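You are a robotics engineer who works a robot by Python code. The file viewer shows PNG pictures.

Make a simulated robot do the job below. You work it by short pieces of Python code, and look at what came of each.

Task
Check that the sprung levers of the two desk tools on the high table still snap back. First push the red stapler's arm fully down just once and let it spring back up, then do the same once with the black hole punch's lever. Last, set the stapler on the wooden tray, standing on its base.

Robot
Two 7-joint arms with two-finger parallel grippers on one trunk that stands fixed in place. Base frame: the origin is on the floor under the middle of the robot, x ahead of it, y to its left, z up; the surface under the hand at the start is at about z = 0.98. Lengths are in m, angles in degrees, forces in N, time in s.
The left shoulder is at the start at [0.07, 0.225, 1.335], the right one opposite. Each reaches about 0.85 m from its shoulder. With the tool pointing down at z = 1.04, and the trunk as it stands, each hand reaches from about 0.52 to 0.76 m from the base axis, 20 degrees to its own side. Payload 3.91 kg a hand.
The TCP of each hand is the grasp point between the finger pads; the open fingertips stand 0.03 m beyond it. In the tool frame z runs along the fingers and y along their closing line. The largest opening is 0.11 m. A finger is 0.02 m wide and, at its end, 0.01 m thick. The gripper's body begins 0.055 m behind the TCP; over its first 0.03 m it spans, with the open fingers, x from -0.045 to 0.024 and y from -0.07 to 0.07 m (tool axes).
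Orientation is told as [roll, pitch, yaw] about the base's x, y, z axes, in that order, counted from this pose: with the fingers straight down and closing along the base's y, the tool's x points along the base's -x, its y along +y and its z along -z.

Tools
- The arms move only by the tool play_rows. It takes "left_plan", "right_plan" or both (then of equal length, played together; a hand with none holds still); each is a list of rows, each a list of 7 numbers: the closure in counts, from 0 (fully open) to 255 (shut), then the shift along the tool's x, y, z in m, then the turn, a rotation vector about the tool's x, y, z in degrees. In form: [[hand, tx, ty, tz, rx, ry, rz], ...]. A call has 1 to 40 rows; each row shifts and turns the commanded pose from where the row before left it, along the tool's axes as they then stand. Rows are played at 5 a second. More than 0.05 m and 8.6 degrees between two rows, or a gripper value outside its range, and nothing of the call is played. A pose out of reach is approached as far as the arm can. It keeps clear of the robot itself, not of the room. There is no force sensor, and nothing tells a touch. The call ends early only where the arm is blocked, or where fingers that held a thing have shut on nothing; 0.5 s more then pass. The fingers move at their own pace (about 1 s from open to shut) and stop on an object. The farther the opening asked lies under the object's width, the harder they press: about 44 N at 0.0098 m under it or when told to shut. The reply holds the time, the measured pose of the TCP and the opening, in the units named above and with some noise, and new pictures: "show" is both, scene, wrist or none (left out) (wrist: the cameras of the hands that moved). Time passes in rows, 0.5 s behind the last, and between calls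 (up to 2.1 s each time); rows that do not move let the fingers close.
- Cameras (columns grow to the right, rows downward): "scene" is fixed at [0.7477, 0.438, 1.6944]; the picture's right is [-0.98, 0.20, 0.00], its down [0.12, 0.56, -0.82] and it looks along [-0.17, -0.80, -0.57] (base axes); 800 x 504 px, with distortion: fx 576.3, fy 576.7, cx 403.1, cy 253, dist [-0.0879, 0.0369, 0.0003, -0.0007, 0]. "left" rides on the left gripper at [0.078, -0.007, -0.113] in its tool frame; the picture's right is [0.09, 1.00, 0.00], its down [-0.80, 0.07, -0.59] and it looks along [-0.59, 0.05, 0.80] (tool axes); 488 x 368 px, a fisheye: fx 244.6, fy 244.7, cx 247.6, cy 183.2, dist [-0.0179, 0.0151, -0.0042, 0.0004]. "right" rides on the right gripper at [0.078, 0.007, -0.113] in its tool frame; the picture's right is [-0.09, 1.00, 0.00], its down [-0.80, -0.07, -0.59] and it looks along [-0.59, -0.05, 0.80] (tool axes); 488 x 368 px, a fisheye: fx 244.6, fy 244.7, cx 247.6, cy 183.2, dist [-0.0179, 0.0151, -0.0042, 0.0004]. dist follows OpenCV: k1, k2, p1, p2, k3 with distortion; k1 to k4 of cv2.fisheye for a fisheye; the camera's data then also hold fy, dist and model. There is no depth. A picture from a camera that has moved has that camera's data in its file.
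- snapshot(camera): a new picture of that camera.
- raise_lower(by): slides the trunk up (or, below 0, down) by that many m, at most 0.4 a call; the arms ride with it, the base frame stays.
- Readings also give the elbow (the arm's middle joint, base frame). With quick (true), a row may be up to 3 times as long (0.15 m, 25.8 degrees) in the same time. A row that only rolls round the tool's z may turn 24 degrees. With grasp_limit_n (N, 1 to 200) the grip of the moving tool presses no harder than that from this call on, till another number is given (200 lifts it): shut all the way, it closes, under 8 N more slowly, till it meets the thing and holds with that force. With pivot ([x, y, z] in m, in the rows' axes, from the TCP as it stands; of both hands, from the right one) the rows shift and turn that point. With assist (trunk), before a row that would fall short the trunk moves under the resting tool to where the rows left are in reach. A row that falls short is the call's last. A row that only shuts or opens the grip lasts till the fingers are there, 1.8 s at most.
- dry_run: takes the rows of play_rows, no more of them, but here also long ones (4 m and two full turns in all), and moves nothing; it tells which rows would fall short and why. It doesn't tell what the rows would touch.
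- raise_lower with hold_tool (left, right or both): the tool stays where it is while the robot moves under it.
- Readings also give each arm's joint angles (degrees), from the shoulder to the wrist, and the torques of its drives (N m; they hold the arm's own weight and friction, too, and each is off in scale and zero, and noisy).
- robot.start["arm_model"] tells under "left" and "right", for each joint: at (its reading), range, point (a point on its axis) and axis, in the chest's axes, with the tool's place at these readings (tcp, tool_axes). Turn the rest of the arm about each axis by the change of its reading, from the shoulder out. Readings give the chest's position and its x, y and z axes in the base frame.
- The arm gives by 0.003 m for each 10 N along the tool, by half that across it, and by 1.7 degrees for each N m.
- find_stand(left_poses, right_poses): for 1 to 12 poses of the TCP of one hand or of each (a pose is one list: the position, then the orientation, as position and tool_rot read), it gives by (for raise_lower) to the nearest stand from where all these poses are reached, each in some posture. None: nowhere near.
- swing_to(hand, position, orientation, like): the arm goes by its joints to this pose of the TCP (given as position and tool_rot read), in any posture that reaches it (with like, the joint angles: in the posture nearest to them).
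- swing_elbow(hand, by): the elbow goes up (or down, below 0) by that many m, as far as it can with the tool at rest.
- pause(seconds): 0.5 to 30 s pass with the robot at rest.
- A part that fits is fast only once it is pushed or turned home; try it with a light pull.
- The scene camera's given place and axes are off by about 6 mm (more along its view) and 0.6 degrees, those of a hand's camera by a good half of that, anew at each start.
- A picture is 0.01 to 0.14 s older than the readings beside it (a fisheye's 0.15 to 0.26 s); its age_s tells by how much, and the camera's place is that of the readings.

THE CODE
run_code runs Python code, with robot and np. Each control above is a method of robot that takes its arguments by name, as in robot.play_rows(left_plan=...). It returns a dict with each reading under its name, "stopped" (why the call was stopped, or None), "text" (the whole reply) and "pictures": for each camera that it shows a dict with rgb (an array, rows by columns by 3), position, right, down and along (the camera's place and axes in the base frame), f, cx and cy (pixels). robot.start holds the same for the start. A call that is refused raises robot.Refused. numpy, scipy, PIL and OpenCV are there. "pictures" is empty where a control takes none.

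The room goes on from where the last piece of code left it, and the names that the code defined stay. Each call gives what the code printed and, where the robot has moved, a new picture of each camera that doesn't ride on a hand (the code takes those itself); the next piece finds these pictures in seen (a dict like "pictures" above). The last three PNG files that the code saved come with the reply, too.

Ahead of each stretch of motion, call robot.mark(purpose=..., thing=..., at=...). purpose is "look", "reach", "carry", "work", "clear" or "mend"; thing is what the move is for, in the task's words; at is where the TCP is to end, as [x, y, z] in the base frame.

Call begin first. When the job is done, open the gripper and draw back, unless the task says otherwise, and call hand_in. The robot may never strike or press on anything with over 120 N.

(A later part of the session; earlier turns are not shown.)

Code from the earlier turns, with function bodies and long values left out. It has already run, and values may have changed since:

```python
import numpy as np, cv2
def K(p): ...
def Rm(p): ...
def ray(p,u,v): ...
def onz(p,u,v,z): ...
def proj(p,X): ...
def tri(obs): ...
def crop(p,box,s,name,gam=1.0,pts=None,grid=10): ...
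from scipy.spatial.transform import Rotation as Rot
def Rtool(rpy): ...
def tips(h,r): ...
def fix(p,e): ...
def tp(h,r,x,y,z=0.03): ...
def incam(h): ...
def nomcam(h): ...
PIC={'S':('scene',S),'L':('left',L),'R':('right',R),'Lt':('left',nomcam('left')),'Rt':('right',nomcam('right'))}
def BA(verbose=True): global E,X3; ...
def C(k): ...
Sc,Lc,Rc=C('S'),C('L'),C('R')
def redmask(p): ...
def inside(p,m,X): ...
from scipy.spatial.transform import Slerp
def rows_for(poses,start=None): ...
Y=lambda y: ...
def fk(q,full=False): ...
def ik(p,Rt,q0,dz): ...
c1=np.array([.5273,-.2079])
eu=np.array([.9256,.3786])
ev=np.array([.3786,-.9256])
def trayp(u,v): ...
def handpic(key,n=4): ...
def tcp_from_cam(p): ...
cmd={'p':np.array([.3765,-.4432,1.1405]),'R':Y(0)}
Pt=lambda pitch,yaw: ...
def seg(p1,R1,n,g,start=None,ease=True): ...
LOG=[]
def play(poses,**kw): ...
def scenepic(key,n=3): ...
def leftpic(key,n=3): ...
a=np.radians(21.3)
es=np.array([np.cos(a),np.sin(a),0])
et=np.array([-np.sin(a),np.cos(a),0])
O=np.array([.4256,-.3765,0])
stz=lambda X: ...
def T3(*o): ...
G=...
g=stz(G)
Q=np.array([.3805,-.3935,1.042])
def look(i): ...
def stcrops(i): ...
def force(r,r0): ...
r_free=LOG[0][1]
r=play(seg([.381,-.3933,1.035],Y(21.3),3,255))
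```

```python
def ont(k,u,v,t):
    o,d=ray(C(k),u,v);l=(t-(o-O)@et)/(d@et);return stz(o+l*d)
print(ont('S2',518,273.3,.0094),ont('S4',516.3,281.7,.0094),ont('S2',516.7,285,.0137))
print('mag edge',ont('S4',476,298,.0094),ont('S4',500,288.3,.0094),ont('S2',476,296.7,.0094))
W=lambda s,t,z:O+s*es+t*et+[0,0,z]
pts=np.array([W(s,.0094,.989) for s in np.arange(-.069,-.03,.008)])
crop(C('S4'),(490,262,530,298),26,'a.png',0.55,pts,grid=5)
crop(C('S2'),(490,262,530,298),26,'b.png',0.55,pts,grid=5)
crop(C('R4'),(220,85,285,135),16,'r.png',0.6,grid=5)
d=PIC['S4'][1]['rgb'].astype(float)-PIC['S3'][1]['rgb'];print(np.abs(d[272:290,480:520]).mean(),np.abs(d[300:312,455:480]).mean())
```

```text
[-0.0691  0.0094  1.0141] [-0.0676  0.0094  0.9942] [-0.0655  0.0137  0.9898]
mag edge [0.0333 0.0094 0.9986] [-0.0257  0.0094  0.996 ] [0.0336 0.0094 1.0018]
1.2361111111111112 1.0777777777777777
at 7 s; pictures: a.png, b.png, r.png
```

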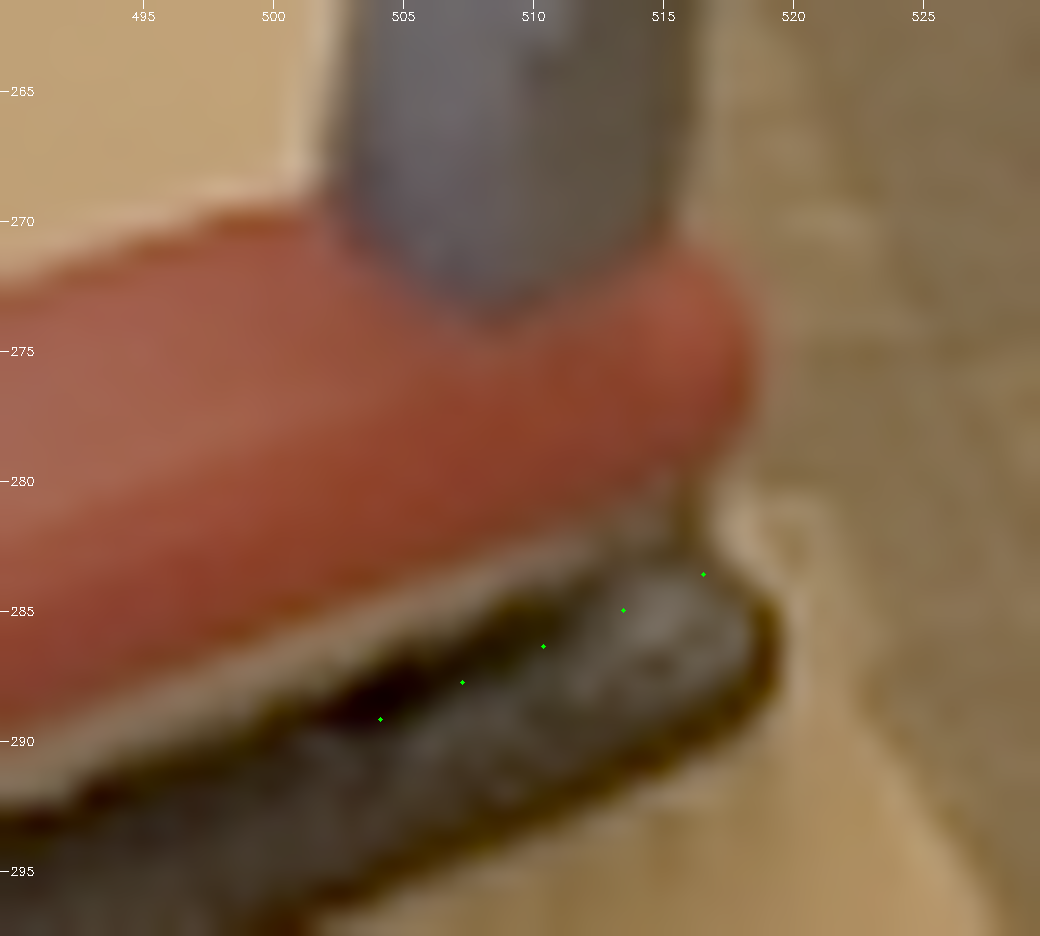

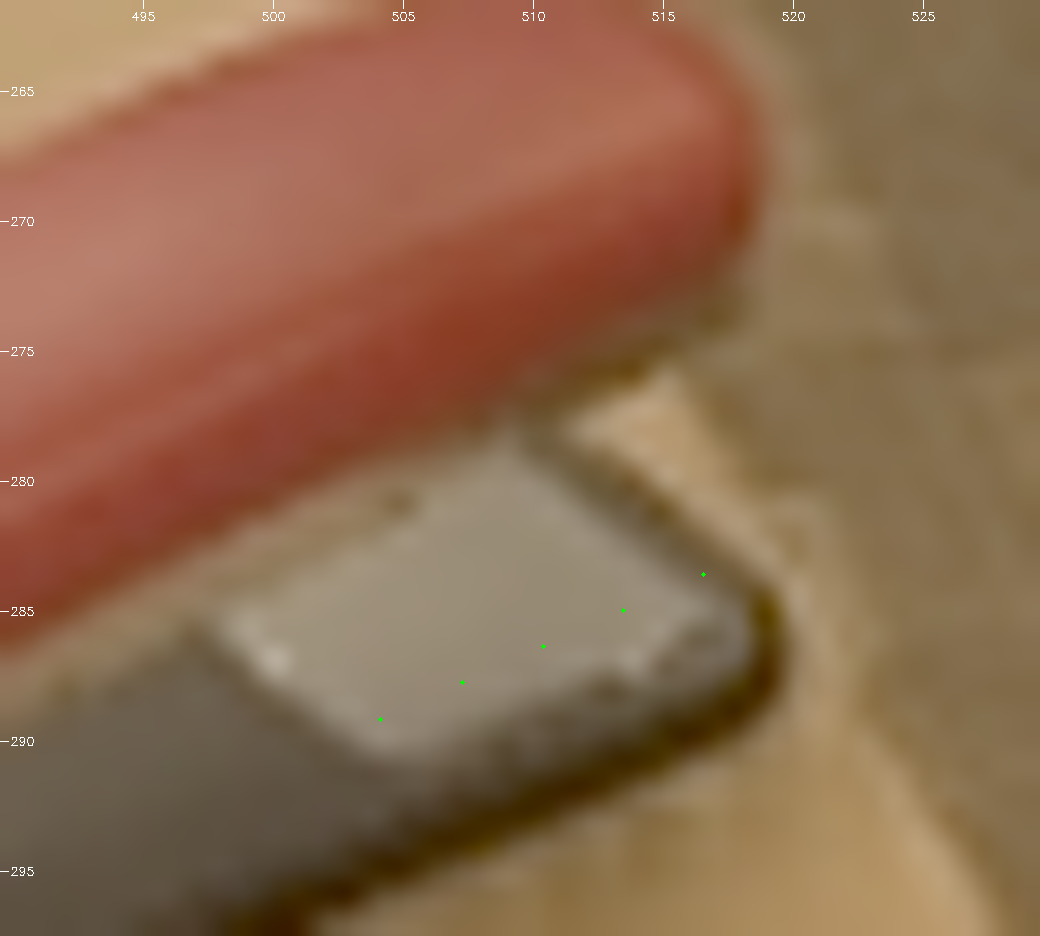

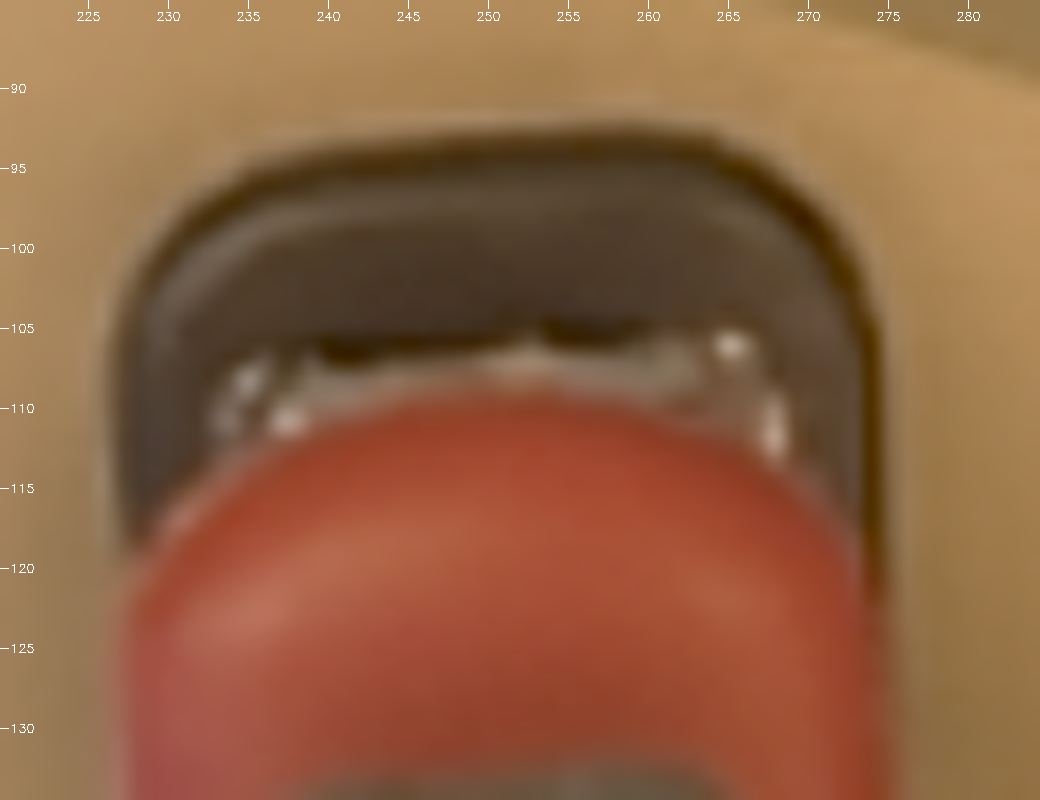

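```python
print('punch base far corners',onz(Sc,381.5,228,.99),onz(Rc,144.5,146,.988),onz(Lc,28.5,99.3,.988))
from scipy.interpolate import BSpline
def curve(ctrl,R1,n,g,rot=(0.15,0.9),start=None,e=0.6):
    p0,Ra=(cmd['p'],cmd['R']) if start is None else start
    c=np.vstack([p0,ctrl]);k=min(2,len(c)-1)
    t=np.r_[[0]*k,np.linspace(0,1,len(c)-k+1),[1]*k];D=BSpline(t,c,k)(np.linspace(0,1,400))
    l=np.r_[0,np.cumsum(np.linalg.norm(np.diff(D,axis=0),axis=1))];sl=Slerp([0,1],Rot.from_matrix([Ra,R1]));out=[]
    for i in range(1,n+1):
        u=i/n;w=(1-e)*u+e*(3*u*u-2*u**3)
        p=np.array([np.interp(w*l[-1],l,D[:,j]) for j in range(3)])
        v=np.clip((u-rot[0])/(rot[1]-rot[0]),0,1);v=.5*v+.5*(3*v*v-2*v**3)
        out.append((g(u) if callable(g) else g,p,sl(min(v,1)).as_matrix()))
    return out
H2=[.53,-.610,1.11]
up=seg([.381,-.394,1.085],Y(21.3),4,255,ease=False)
tr=curve([[.381,-.394,1.125],[.53,-.610,1.14],H2],Y(1),11,255,start=up[-1][1:],rot=(0,.9))
print(np.round(rows_for(up+tr),3)[:,1:]);print(robot.dry_run(right_plan=rows_for(up+tr))['text'])
robot.mark(purpose='clear',thing="red stapler's arm",at=[.381,-.394,1.085])
r=play(up)
robot.mark(purpose='reach',thing="black hole punch's lever",at=H2)
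r=play(tr);r_free=r
look(5)
crop(C('R5'),(130,30,400,230),5,'r.png',0.5,grid=10)
crop(C('S5'),(360,160,540,325),6,'a.png',0.7)
crop(C('L5'),(0,30,140,190),7,'l.png',0.6)
```

```text
punch base far corners [ 0.5832 -0.6438  0.99  ] [ 0.4727 -0.6389  0.988 ] [ 0.4745 -0.6433  0.988 ]
[[ 0.    -0.    -0.012  0.     0.    -0.   ]
 [ 0.    -0.    -0.013  0.     0.     0.   ]
 [ 0.    -0.    -0.012  0.     0.     0.   ]
 [ 0.    -0.    -0.012  0.     0.     0.   ]
 [-0.001 -0.004 -0.014  0.     0.     1.315]
 [-0.004 -0.016 -0.013  0.     0.     1.811]
 [-0.007 -0.024 -0.009  0.     0.     2.181]
 [-0.01  -0.029 -0.006  0.     0.     2.426]
 [-0.012 -0.031 -0.004  0.     0.     2.545]
 [-0.014 -0.031 -0.002  0.     0.     2.539]
 [-0.015 -0.03  -0.001  0.     0.     2.407]
 [-0.015 -0.027  0.001  0.     0.     2.15 ]
 [-0.014 -0.023  0.004  0.     0.     1.767]
 [-0.011 -0.017  0.008  0.     0.     1.159]
 [-0.004 -0.006  0.012  0.     0.     0.   ]]
every row is in reach
stopped None cmd [ 0.381 -0.394  1.085] meas [0.3781, -0.3938, 1.0852] [0.1, 0.0, 21.2] open 0.0
 q [-1.9, 127.3, 2.3, 119.4, -69.4, 31.6, 105.6] tau [7.74, 9.97, 6.65, -3.95, 0.11, 0.01, 0.13] chest [0.0037, -0.0028, 1.2363]
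stopped None cmd [ 0.53 -0.61  1.11] meas [0.5281, -0.6112, 1.1118] [0.0, 0.1, 0.9] open 0.0
 q [-52.2, 143.9, -1.9, 43.1, -60.6, 67.4, 89.4] tau [16.25, 8.2, 1.5, -6.53, 0.07, 0.0, 0.17] chest [0.0049, -0.0029, 1.2349]
tcp avg [ 0.5274 -0.6113  1.1109] err [-0.0026 -0.0013  0.0009]
at 11 s; pictures: scene, r.png, a.png, l.png
```

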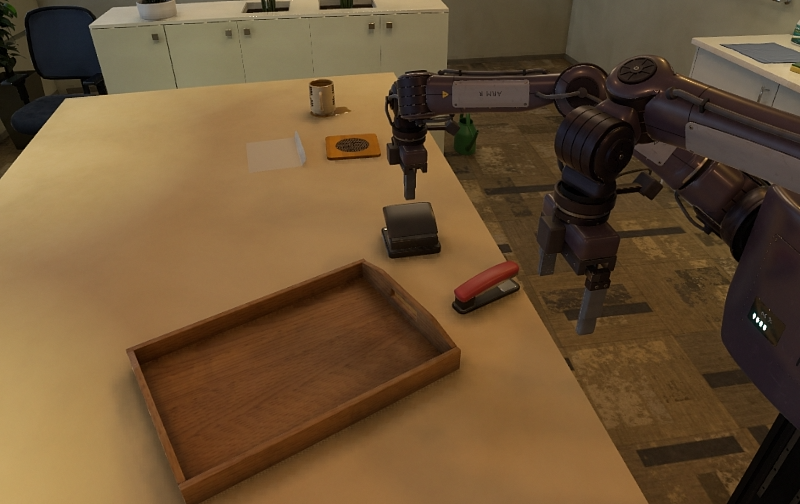

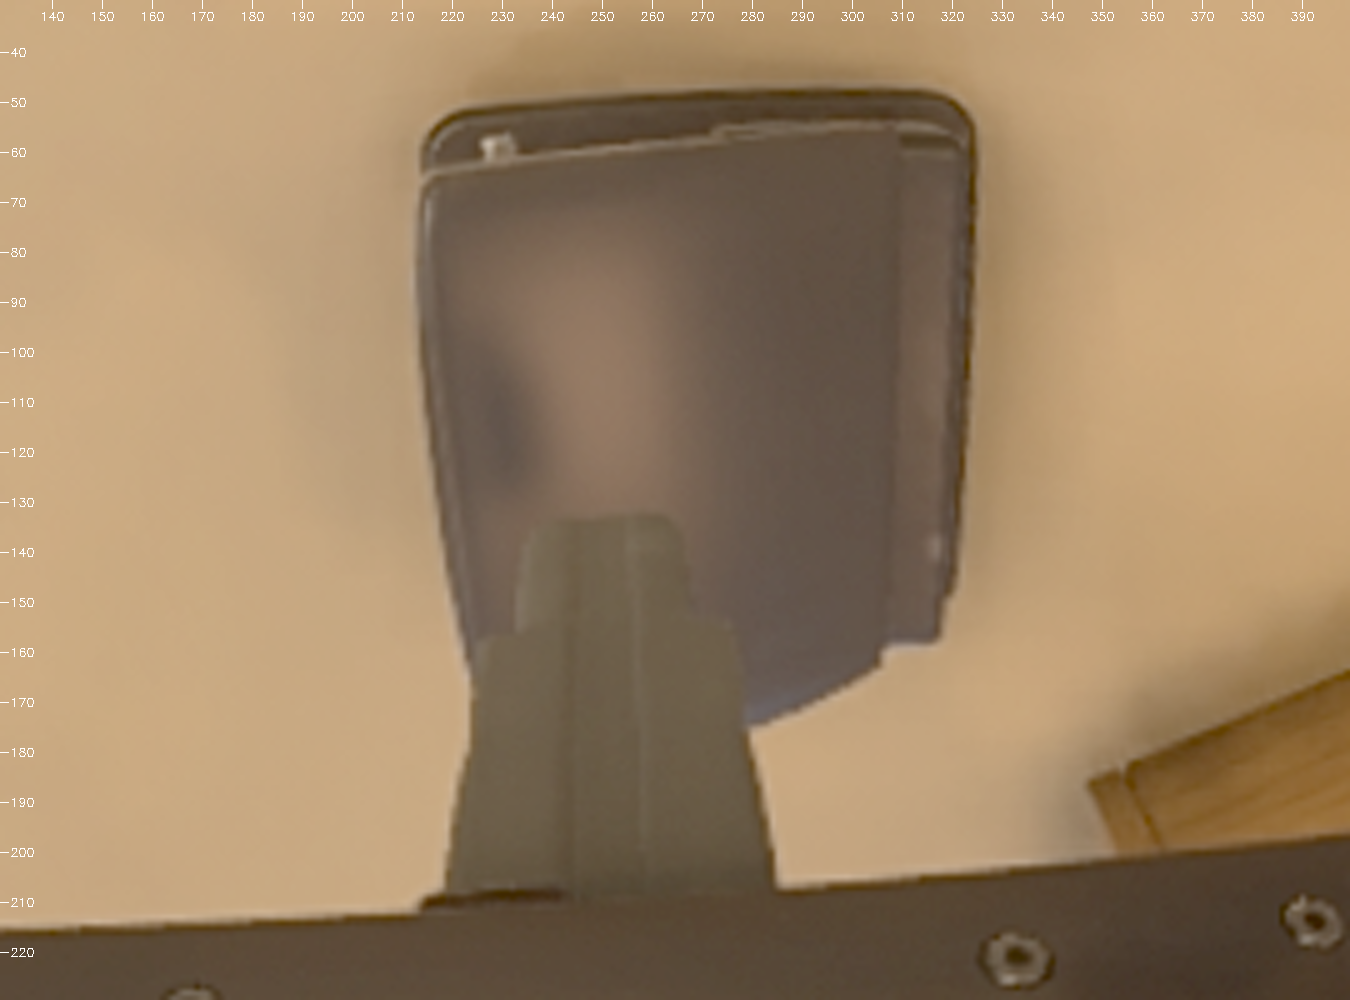

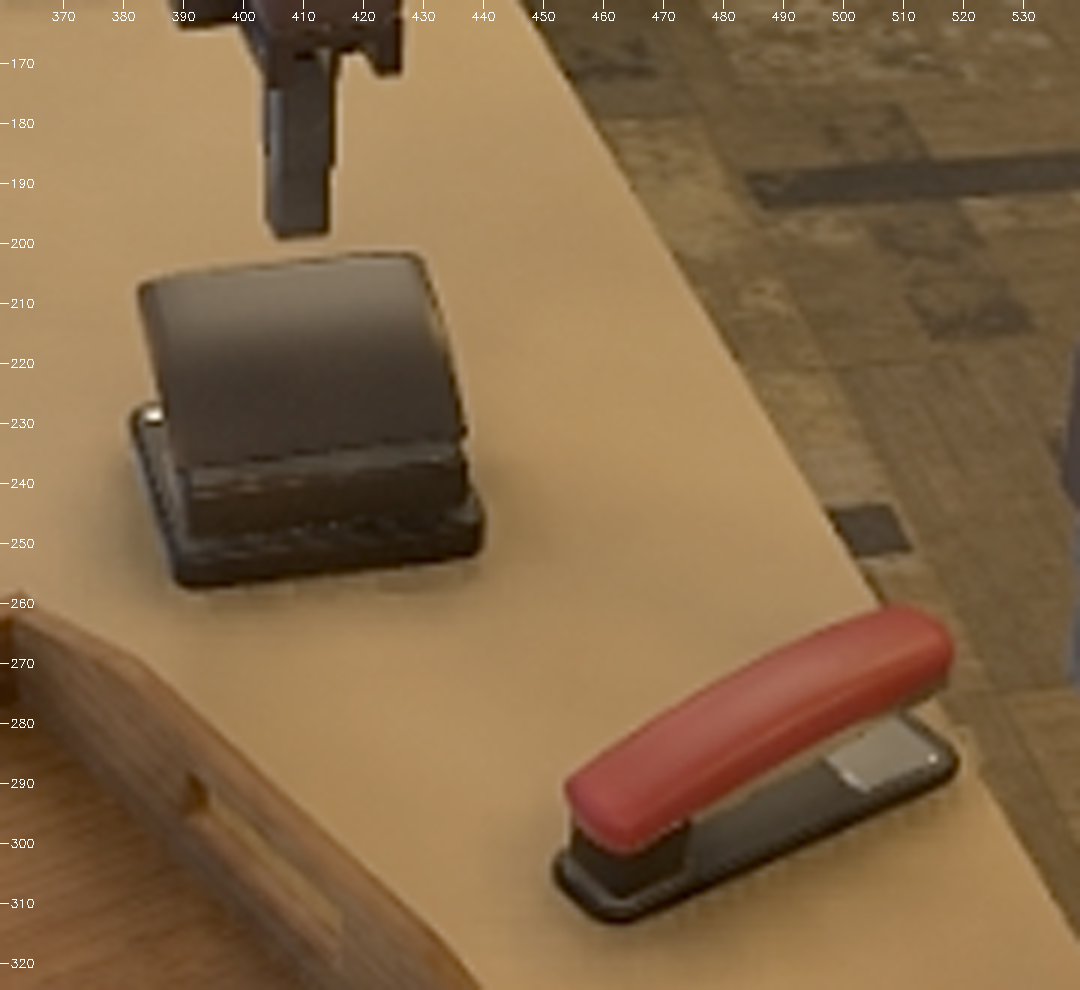

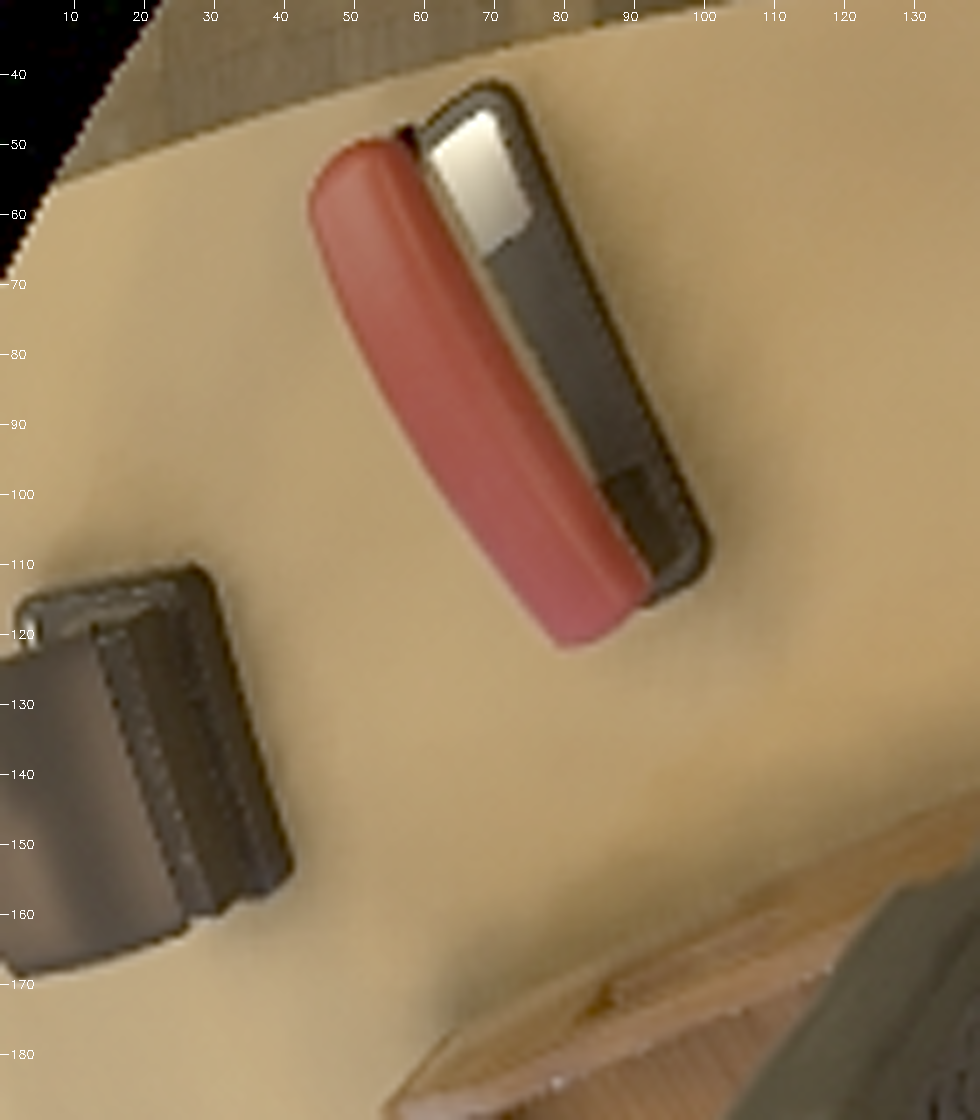

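```python
print('tip near',T3(('R5',213.5,65),('S5',429.3,201.5),('L',15,109.3))[::2])
print('hinge far',T3(('R5',306,162),('S5',389,237.3),('L5',26.5,162))[::2])
print('tray c2',T3(('R5',346.7,186),('S5',363,258.3),('L5',53.7,188))[::2])
R5=C('R5')
print('tip mid',onz(R5,216,120,1.053),'base',onz(R5,214,58,.988),onz(R5,324.5,56,.988),onz(R5,321,146,.988),'block',onz(R5,317.5,158,1.018))
def onx(k,u,v,x):
    o,d=ray(C(k),u,v);return o+d*(x-o[0])/d[0]
for uv in((306,162),(296,168),(280,175.3)): print('far edge',onx('R5',*uv,.582))
for uv in((196.5,201),(185,207.5),(170,213)): print('far edge',onx('R',*uv,.582))
crop(C('R1'),(110,160,210,220),11,'r.png',0.5,grid=10)
```

```text
tip near (array([ 0.4773, -0.6334,  1.0511]), array([0.0003, 0.0005, 0.0007]))
hinge far (array([ 0.5814, -0.5598,  1.0185]), array([0.0006, 0.0009, 0.001 ]))
tray c2 (array([ 0.642 , -0.5024,  1.0089]), array([0.0143, 0.005 , 0.0109]))
tip mid [ 0.5182 -0.6368  1.053 ] base [ 0.4796 -0.6422  0.988 ] [ 0.482  -0.5381  0.988 ] [ 0.5814 -0.5369  0.988 ] block [ 0.5782 -0.5484  1.018 ]
far edge [ 0.582  -0.5601  1.0185]
far edge [ 0.582  -0.5718  1.0283]
far edge [ 0.582  -0.5884  1.0389]
far edge [ 0.582  -0.5592  1.0172]
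far edge [ 0.582  -0.5783  1.0335]
far edge [ 0.582  -0.6046  1.0463]
at 11 s; pictures: r.png
```

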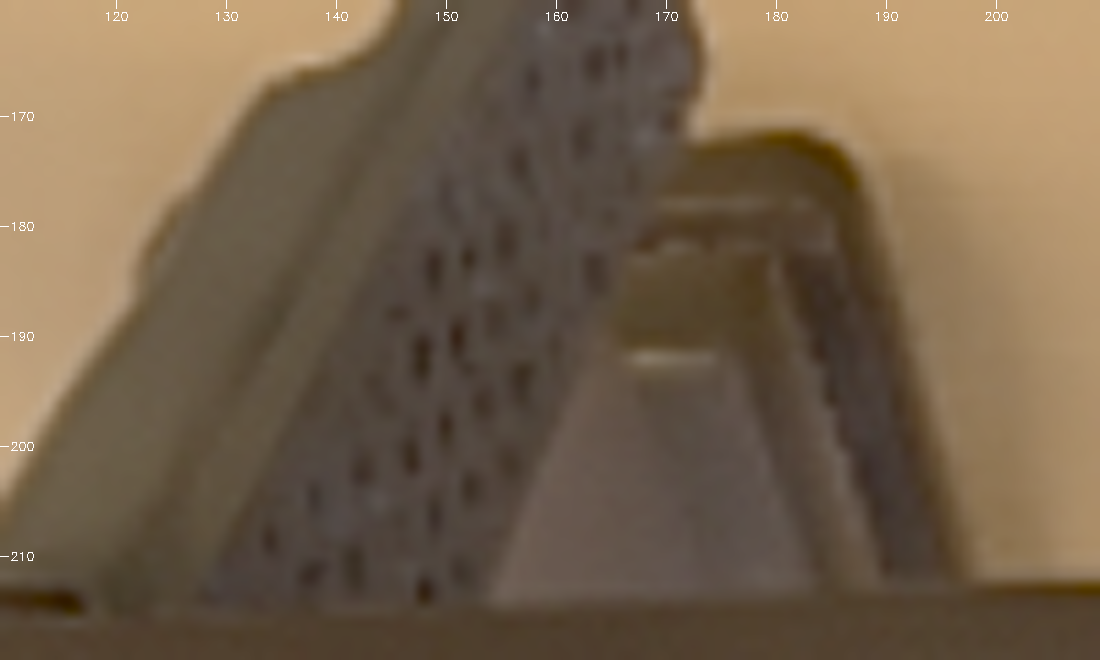

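```python
cmd['p']=np.array([.5276,-.6110,1.1102])
pl=[(255,np.array(p),Y(1)) for p in [[.5283,-.6125,1.105],[.5292,-.6150,1.095],[.53,-.6178,1.084],[.53,-.6215,1.074],[.53,-.6245,1.065],[.5302,-.6265,1.057],[.5303,-.6278,1.050],[.5304,-.6285,1.045],[.5305,-.6288,1.042]]]
d=robot.dry_run(right_plan=rows_for(pl+[(255,[.531,-.63,1.02],Y(1))]))['text'];print(d)
if 'every row' in d:
    robot.mark(purpose='work',thing="black hole punch's lever",at=[.53,-.628,1.05])
    r=play(pl);print(force(r,r_free))
    look(6)
    def pcrops(i):
        crop(C('R%d'%i),(130,30,400,230),4,'r.png',0.5,grid=20)
        crop(C('S%d'%i),(365,180,460,270),11,'a.png',0.55)
    pcrops(6)
```

```text
every row is in reach
stopped None cmd [ 0.5305 -0.6288  1.042 ] meas [0.5315, -0.625, 1.0627] [-0.5, -0.4, 0.7] open 0.0
 q [-61.4, 140.9, 2.2, 37.7, -54.1, 65.4, 93.0] tau [0.46, 2.24, 1.86, 3.5, 0.99, 0.04, 0.1] chest [-0.0007, 0.0017, 1.2356]
[  4.5409  -1.1933 -36.1929]
tcp avg [ 0.5305 -0.6261  1.0607] err [-0.      0.0027  0.0187]
at 14 s; pictures: scene, r.png, a.png
```

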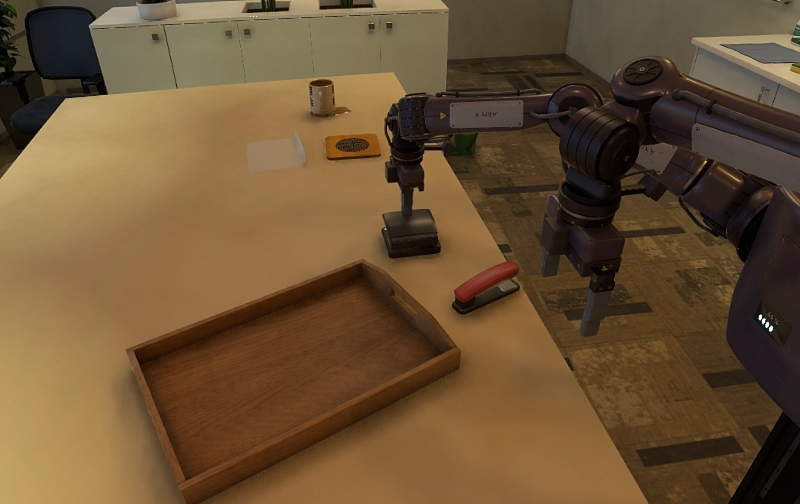

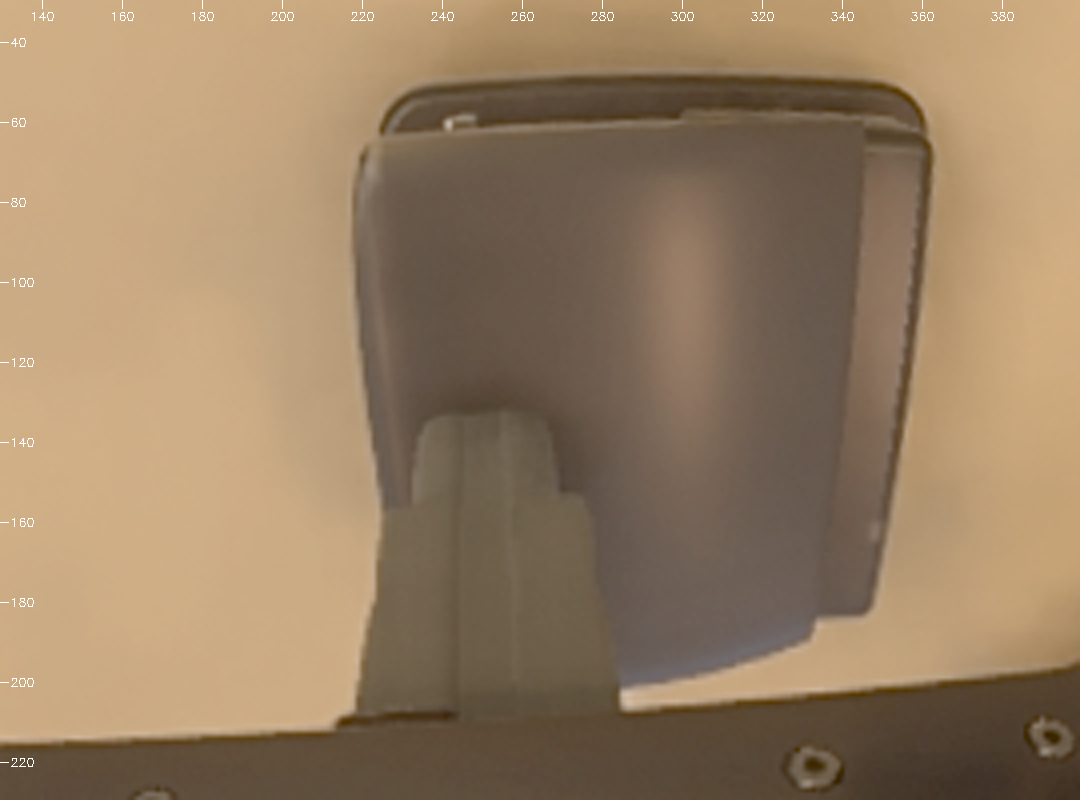

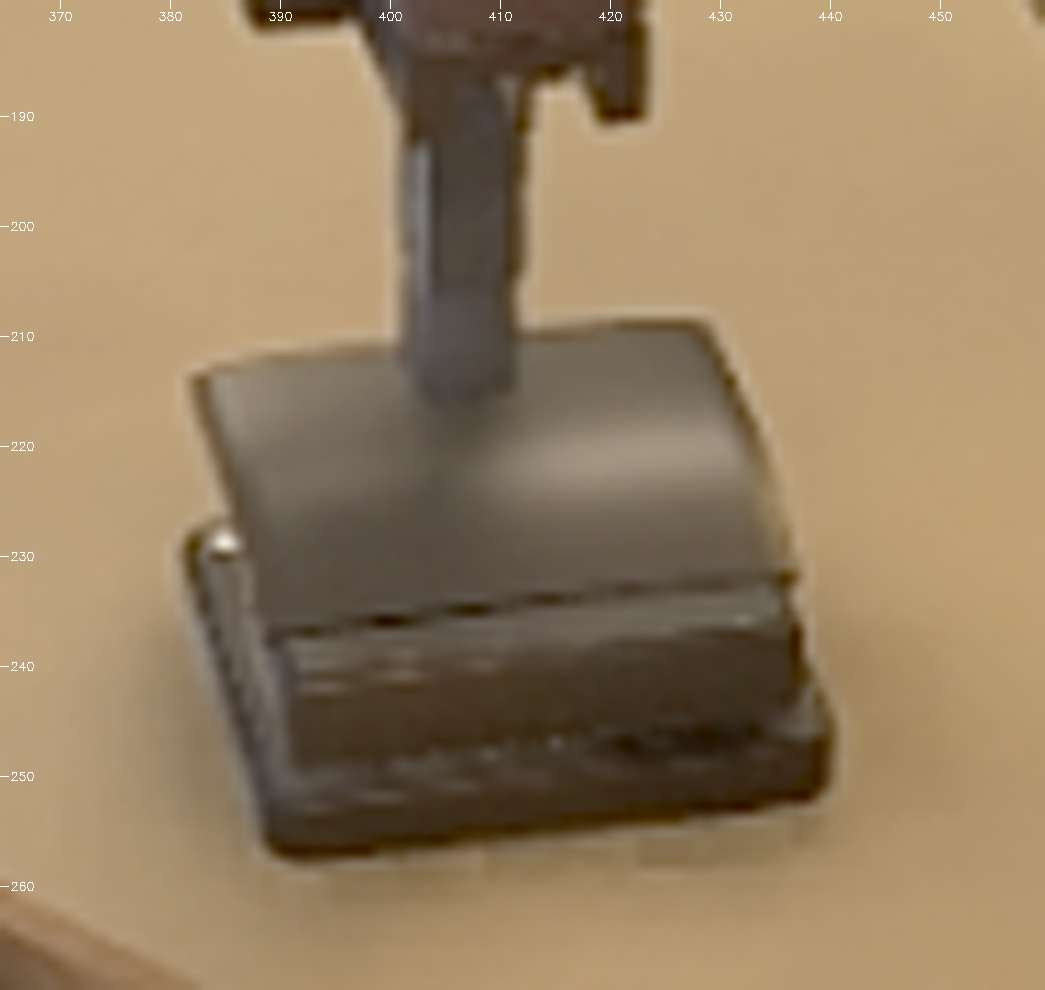

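```python
r=play(seg([.5305,-.6295,1.036],Y(1),3,255));print(force(r,r_free))
look(7);pcrops(7)
def edge(k):
    a=PIC[k][1]['rgb'].astype(float)[...,0]
    out=[]
    for u0,u1 in((386,398),(414,426)):
        c=a[195:228,u0:u1].mean(1);gd=-np.diff(c);i=gd.argmax();w=np.clip(gd[i-2:i+3],0,None);out.append(195.5+(w*np.arange(i-2,i+3)).sum()/w.sum())
    return np.round(out,2)
for k in('S5','S6','S7'): print(k,edge(k))
```

```text
stopped None cmd [ 0.5305 -0.6295  1.036 ] meas [0.5315, -0.6249, 1.0626] [-0.7, -0.6, 0.7] open 0.0
 q [-61.7, 140.9, 2.4, 37.5, -53.9, 65.3, 93.2] tau [-4.41, 0.59, 2.86, 6.43, 1.07, 0.28, 0.1] chest [-0.0024, 0.0032, 1.235]
[  6.563   -0.8674 -47.4065]
tcp avg [ 0.5309 -0.6249  1.0617] err [0.0004 0.0046 0.0257]
S5 [204.86 201.69]
S6 [211.44 208.69]
S7 [211.44 208.69]
at 14 s; pictures: scene, r.png, a.png
```

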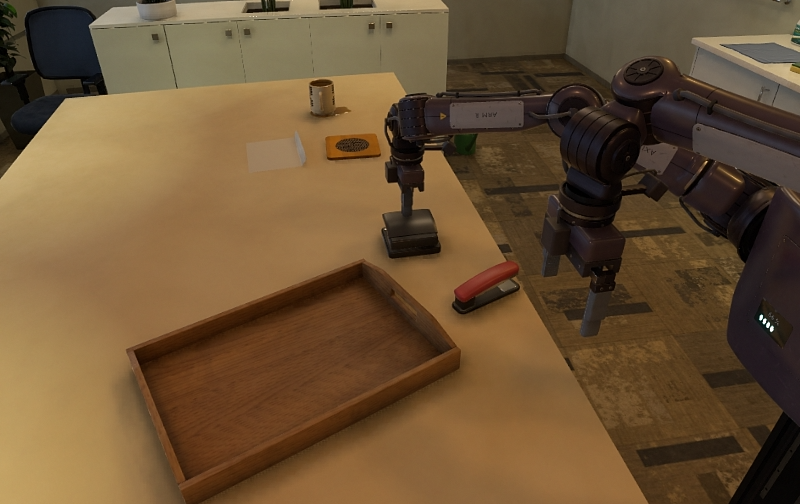

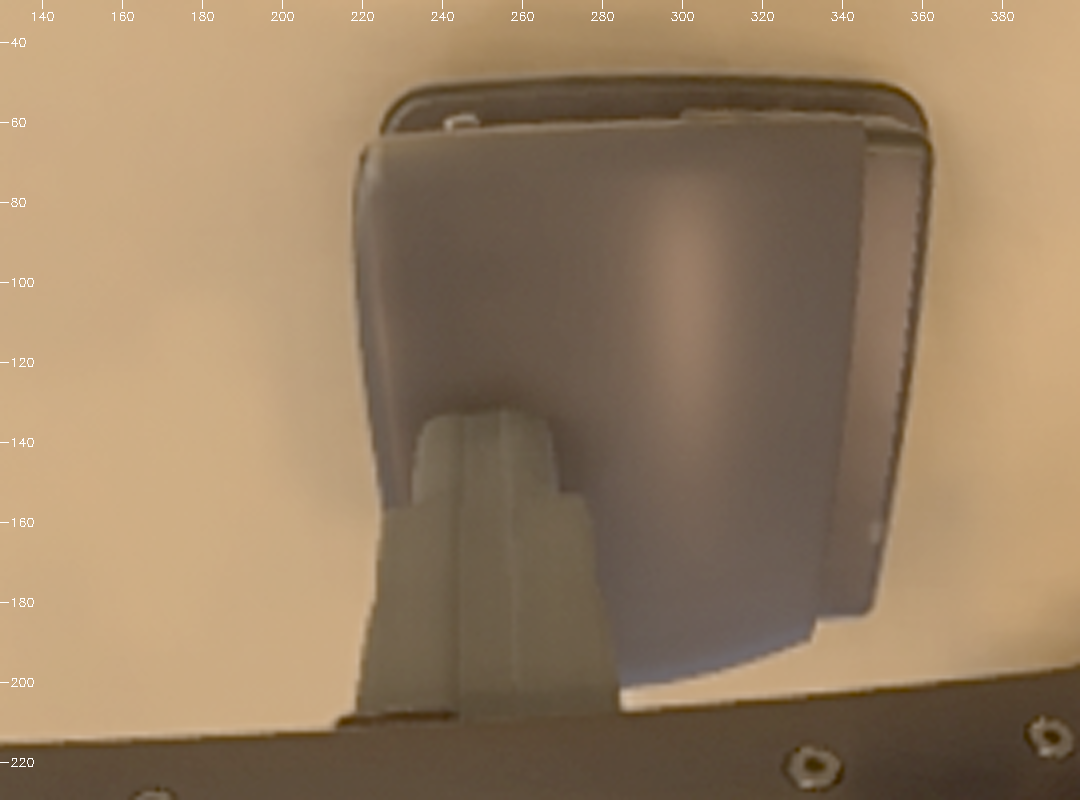

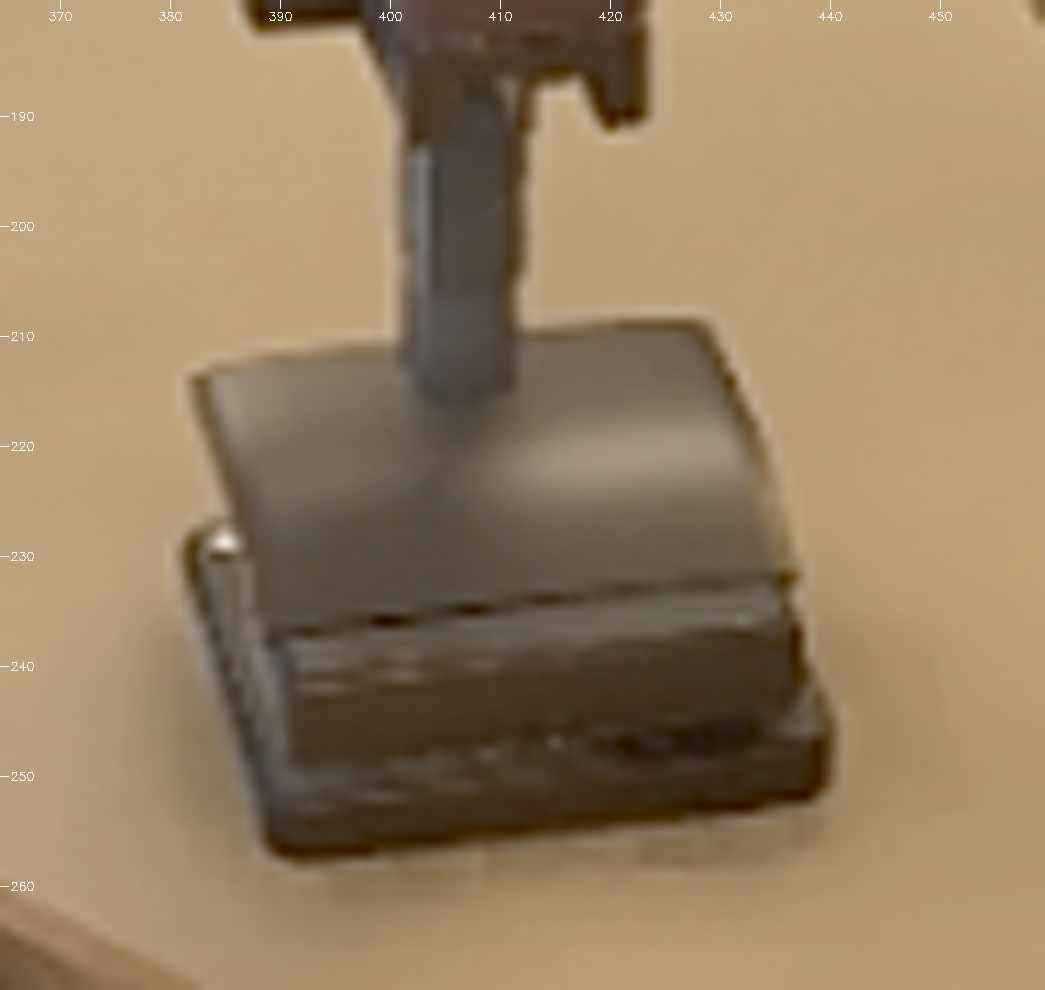

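```python
print('floor c2',T3(('S',361.8,277),('L',92.3,162.5))[::2])
uv_=lambda X:np.array([(X[:2]-c1)@eu,(X[:2]-c1)@ev,X[2]])
def onu(k,u,v,uu):
    o,d=ray(C(k),u,v);l=(uu-(o[:2]-c1)@eu)/(d[:2]@eu);return uv_(o+l*d)
def onv(k,u,v,vv):
    o,d=ray(C(k),u,v);l=(vv-(o[:2]-c1)@ev)/(d[:2]@ev);return uv_(o+l*d)
print('inner top c2',uv_(onz(Sc,362,263,1.023)),uv_(onz(Sc,133,350.5,1.023)))
print('floor',onv('S',361.8,277,.295),onv('S',139.5,365,.295))
print('handle',onu('S',383,270.5,0),onu('S',433,316,0))
GR=W(.006,.0005,1.0145);RG=Pt(-25,21.3);PRE=GR-RG[:,2]*.075
up=[(255,np.array(p),Y(1)) for p in [[.5305,-.628,1.046],[.5303,-.6255,1.060],[.53,-.622,1.074],[.53,-.618,1.088],[.53,-.615,1.102]]]
tr=curve([[.53,-.605,1.135],PRE-RG[:,2]*.06,PRE],RG,12,85,start=up[-1][1:],rot=(0,.9))
T=trayp(.125,.13)
rest=[(85,GR,RG),(85,GR+[0,0,.085],RG),(85,[*T,1.10],RG),(85,[*T,1.02],RG)]
print(GR,PRE,T);print(np.array([p[1] for p in tr]))
print(robot.dry_run(right_plan=rows_for(up+tr+rest))['text'])
crop(C('S5'),(340,245,480,385),8,'a.png',0.6)
```

```text
floor c2 (array([ 0.6532, -0.4516,  1.0047]), array([0.0021, 0.0021]))
inner top c2 [0.0119 0.2939 1.023 ] [0.4481 0.2933 1.023 ]
floor [0.0135 0.295  0.9886] [0.4468 0.295  0.9871]
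handle [0.     0.2351 1.0363] [0.     0.0759 1.0392]
[ 0.431  -0.3739  1.0145] [ 0.4015 -0.3854  1.0825] [ 0.6922 -0.2809]
[[ 0.5274 -0.608   1.1132]
 [ 0.5186 -0.593   1.1227]
 [ 0.5054 -0.5728  1.1292]
 [ 0.4892 -0.5494  1.1331]
 [ 0.4712 -0.5239  1.1352]
 [ 0.4522 -0.4974  1.1359]
 [ 0.4336 -0.4708  1.135 ]
 [ 0.4169 -0.4446  1.1314]
 [ 0.4036 -0.4203  1.1238]
 [ 0.3964 -0.4004  1.1109]
 [ 0.3972 -0.389   1.0949]
 [ 0.4015 -0.3854  1.0825]]
every row is in reach
at 14 s; pictures: scene, a.png
```

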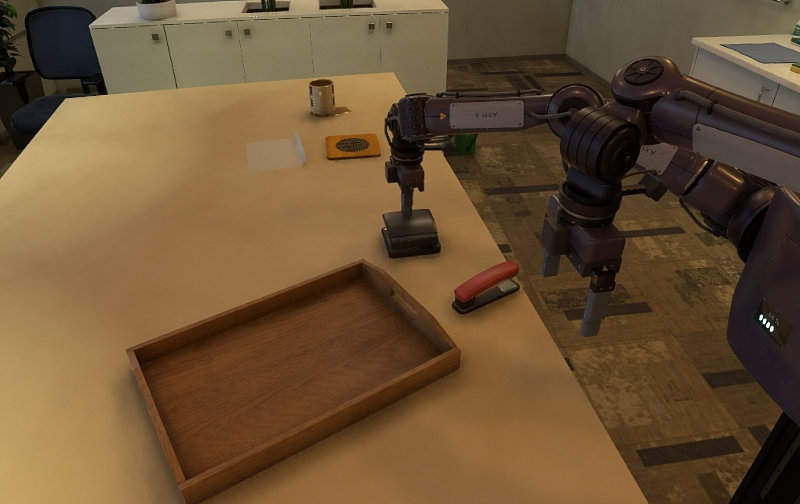

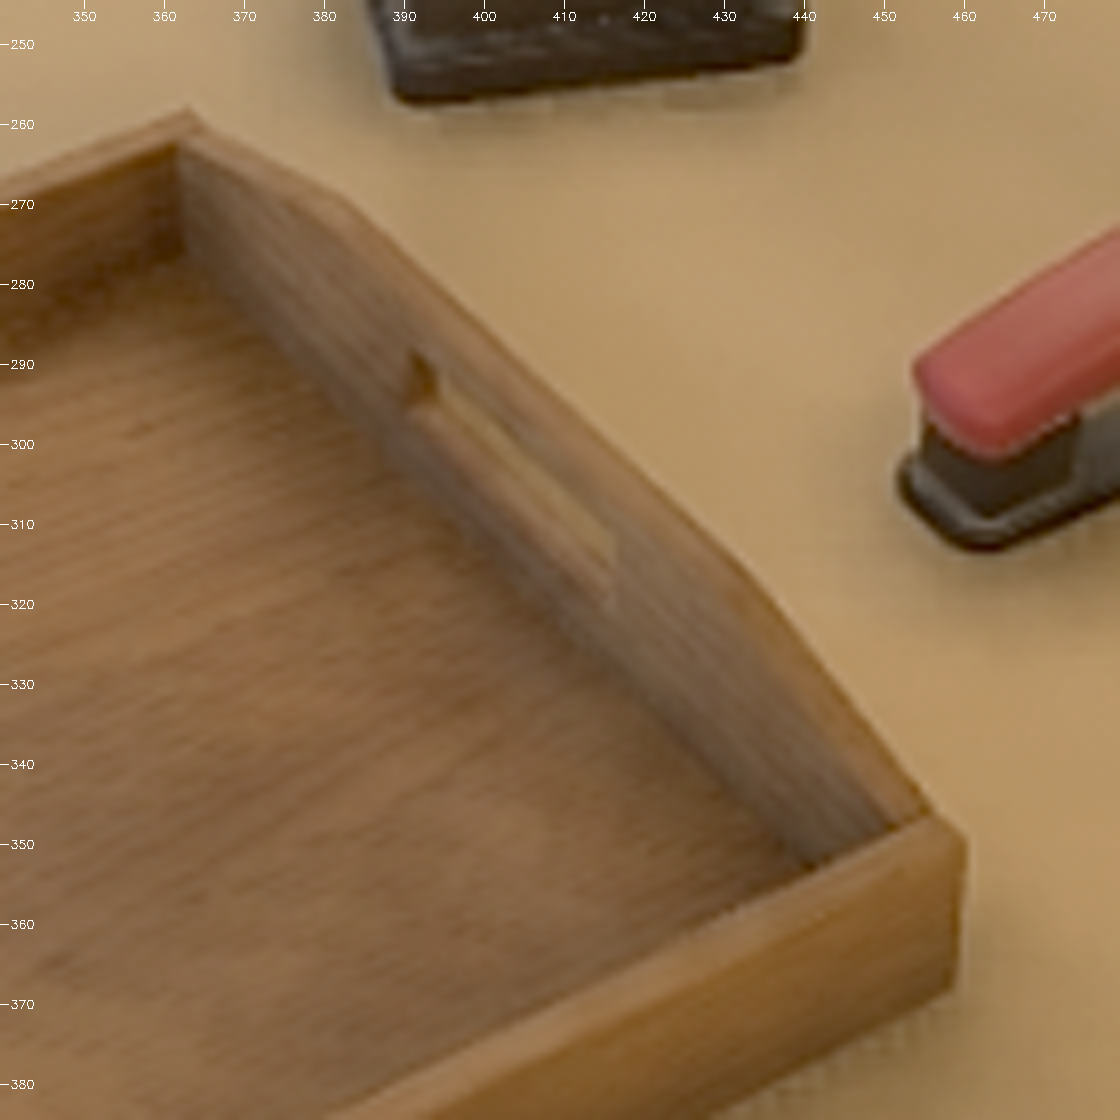

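```python
robot.mark(purpose='clear',thing="black hole punch's lever",at=[.53,-.615,1.102])
r=play(up)
cmd['p']=0.25*cmd['p']+0.75*(np.array(r['right_position'])-[0,0,.0007])
tr=curve([[.53,-.605,1.135],PRE-RG[:,2]*.06,PRE],RG,12,85,rot=(0,.9))
robot.mark(purpose='reach',thing="red stapler",at=GR.tolist())
r=play(tr);r_free=r
look(8);print(edge('S8'),edge('S5'))
outl=np.array([W(s,t,.984) for s in(-.06,-.03,0,.03,.06) for t in(-.0185,.0195)]+[W(s,0.0005,1.037) for s in(-.06,-.03,0,.03)])
crop(C('R8'),(130,0,400,230),4,'r.png',0.6,outl,grid=20)
crop(C('S8'),(360,160,560,325),6,'a.png',0.7)
```

```text
stopped None cmd [ 0.53  -0.615  1.102] meas [0.5334, -0.6147, 1.1023] [-0.1, 0.1, 0.9] open 0.0
 q [-54.6, 143.9, -2.0, 41.1, -58.5, 68.4, 90.7] tau [16.65, 8.57, 1.22, -6.59, 0.19, 0.05, 0.13] chest [0.0047, -0.0032, 1.2352]
stopped None cmd [ 0.4015 -0.3854  1.0825] meas [0.4, -0.3835, 1.0831] [0.0, -24.6, 21.1] open 0.0731
 q [38.8, 113.0, -30.6, 128.8, -60.8, 16.2, 103.1] tau [5.13, 9.36, 7.33, -1.79, 0.98, 0.02, 0.06] chest [0.0037, -0.004, 1.235]
tcp avg [ 0.3999 -0.383   1.0811] err [-0.0016  0.0023 -0.0013]
[204.89 201.67] [204.86 201.69]
at 19 s; pictures: scene, r.png, a.png
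```

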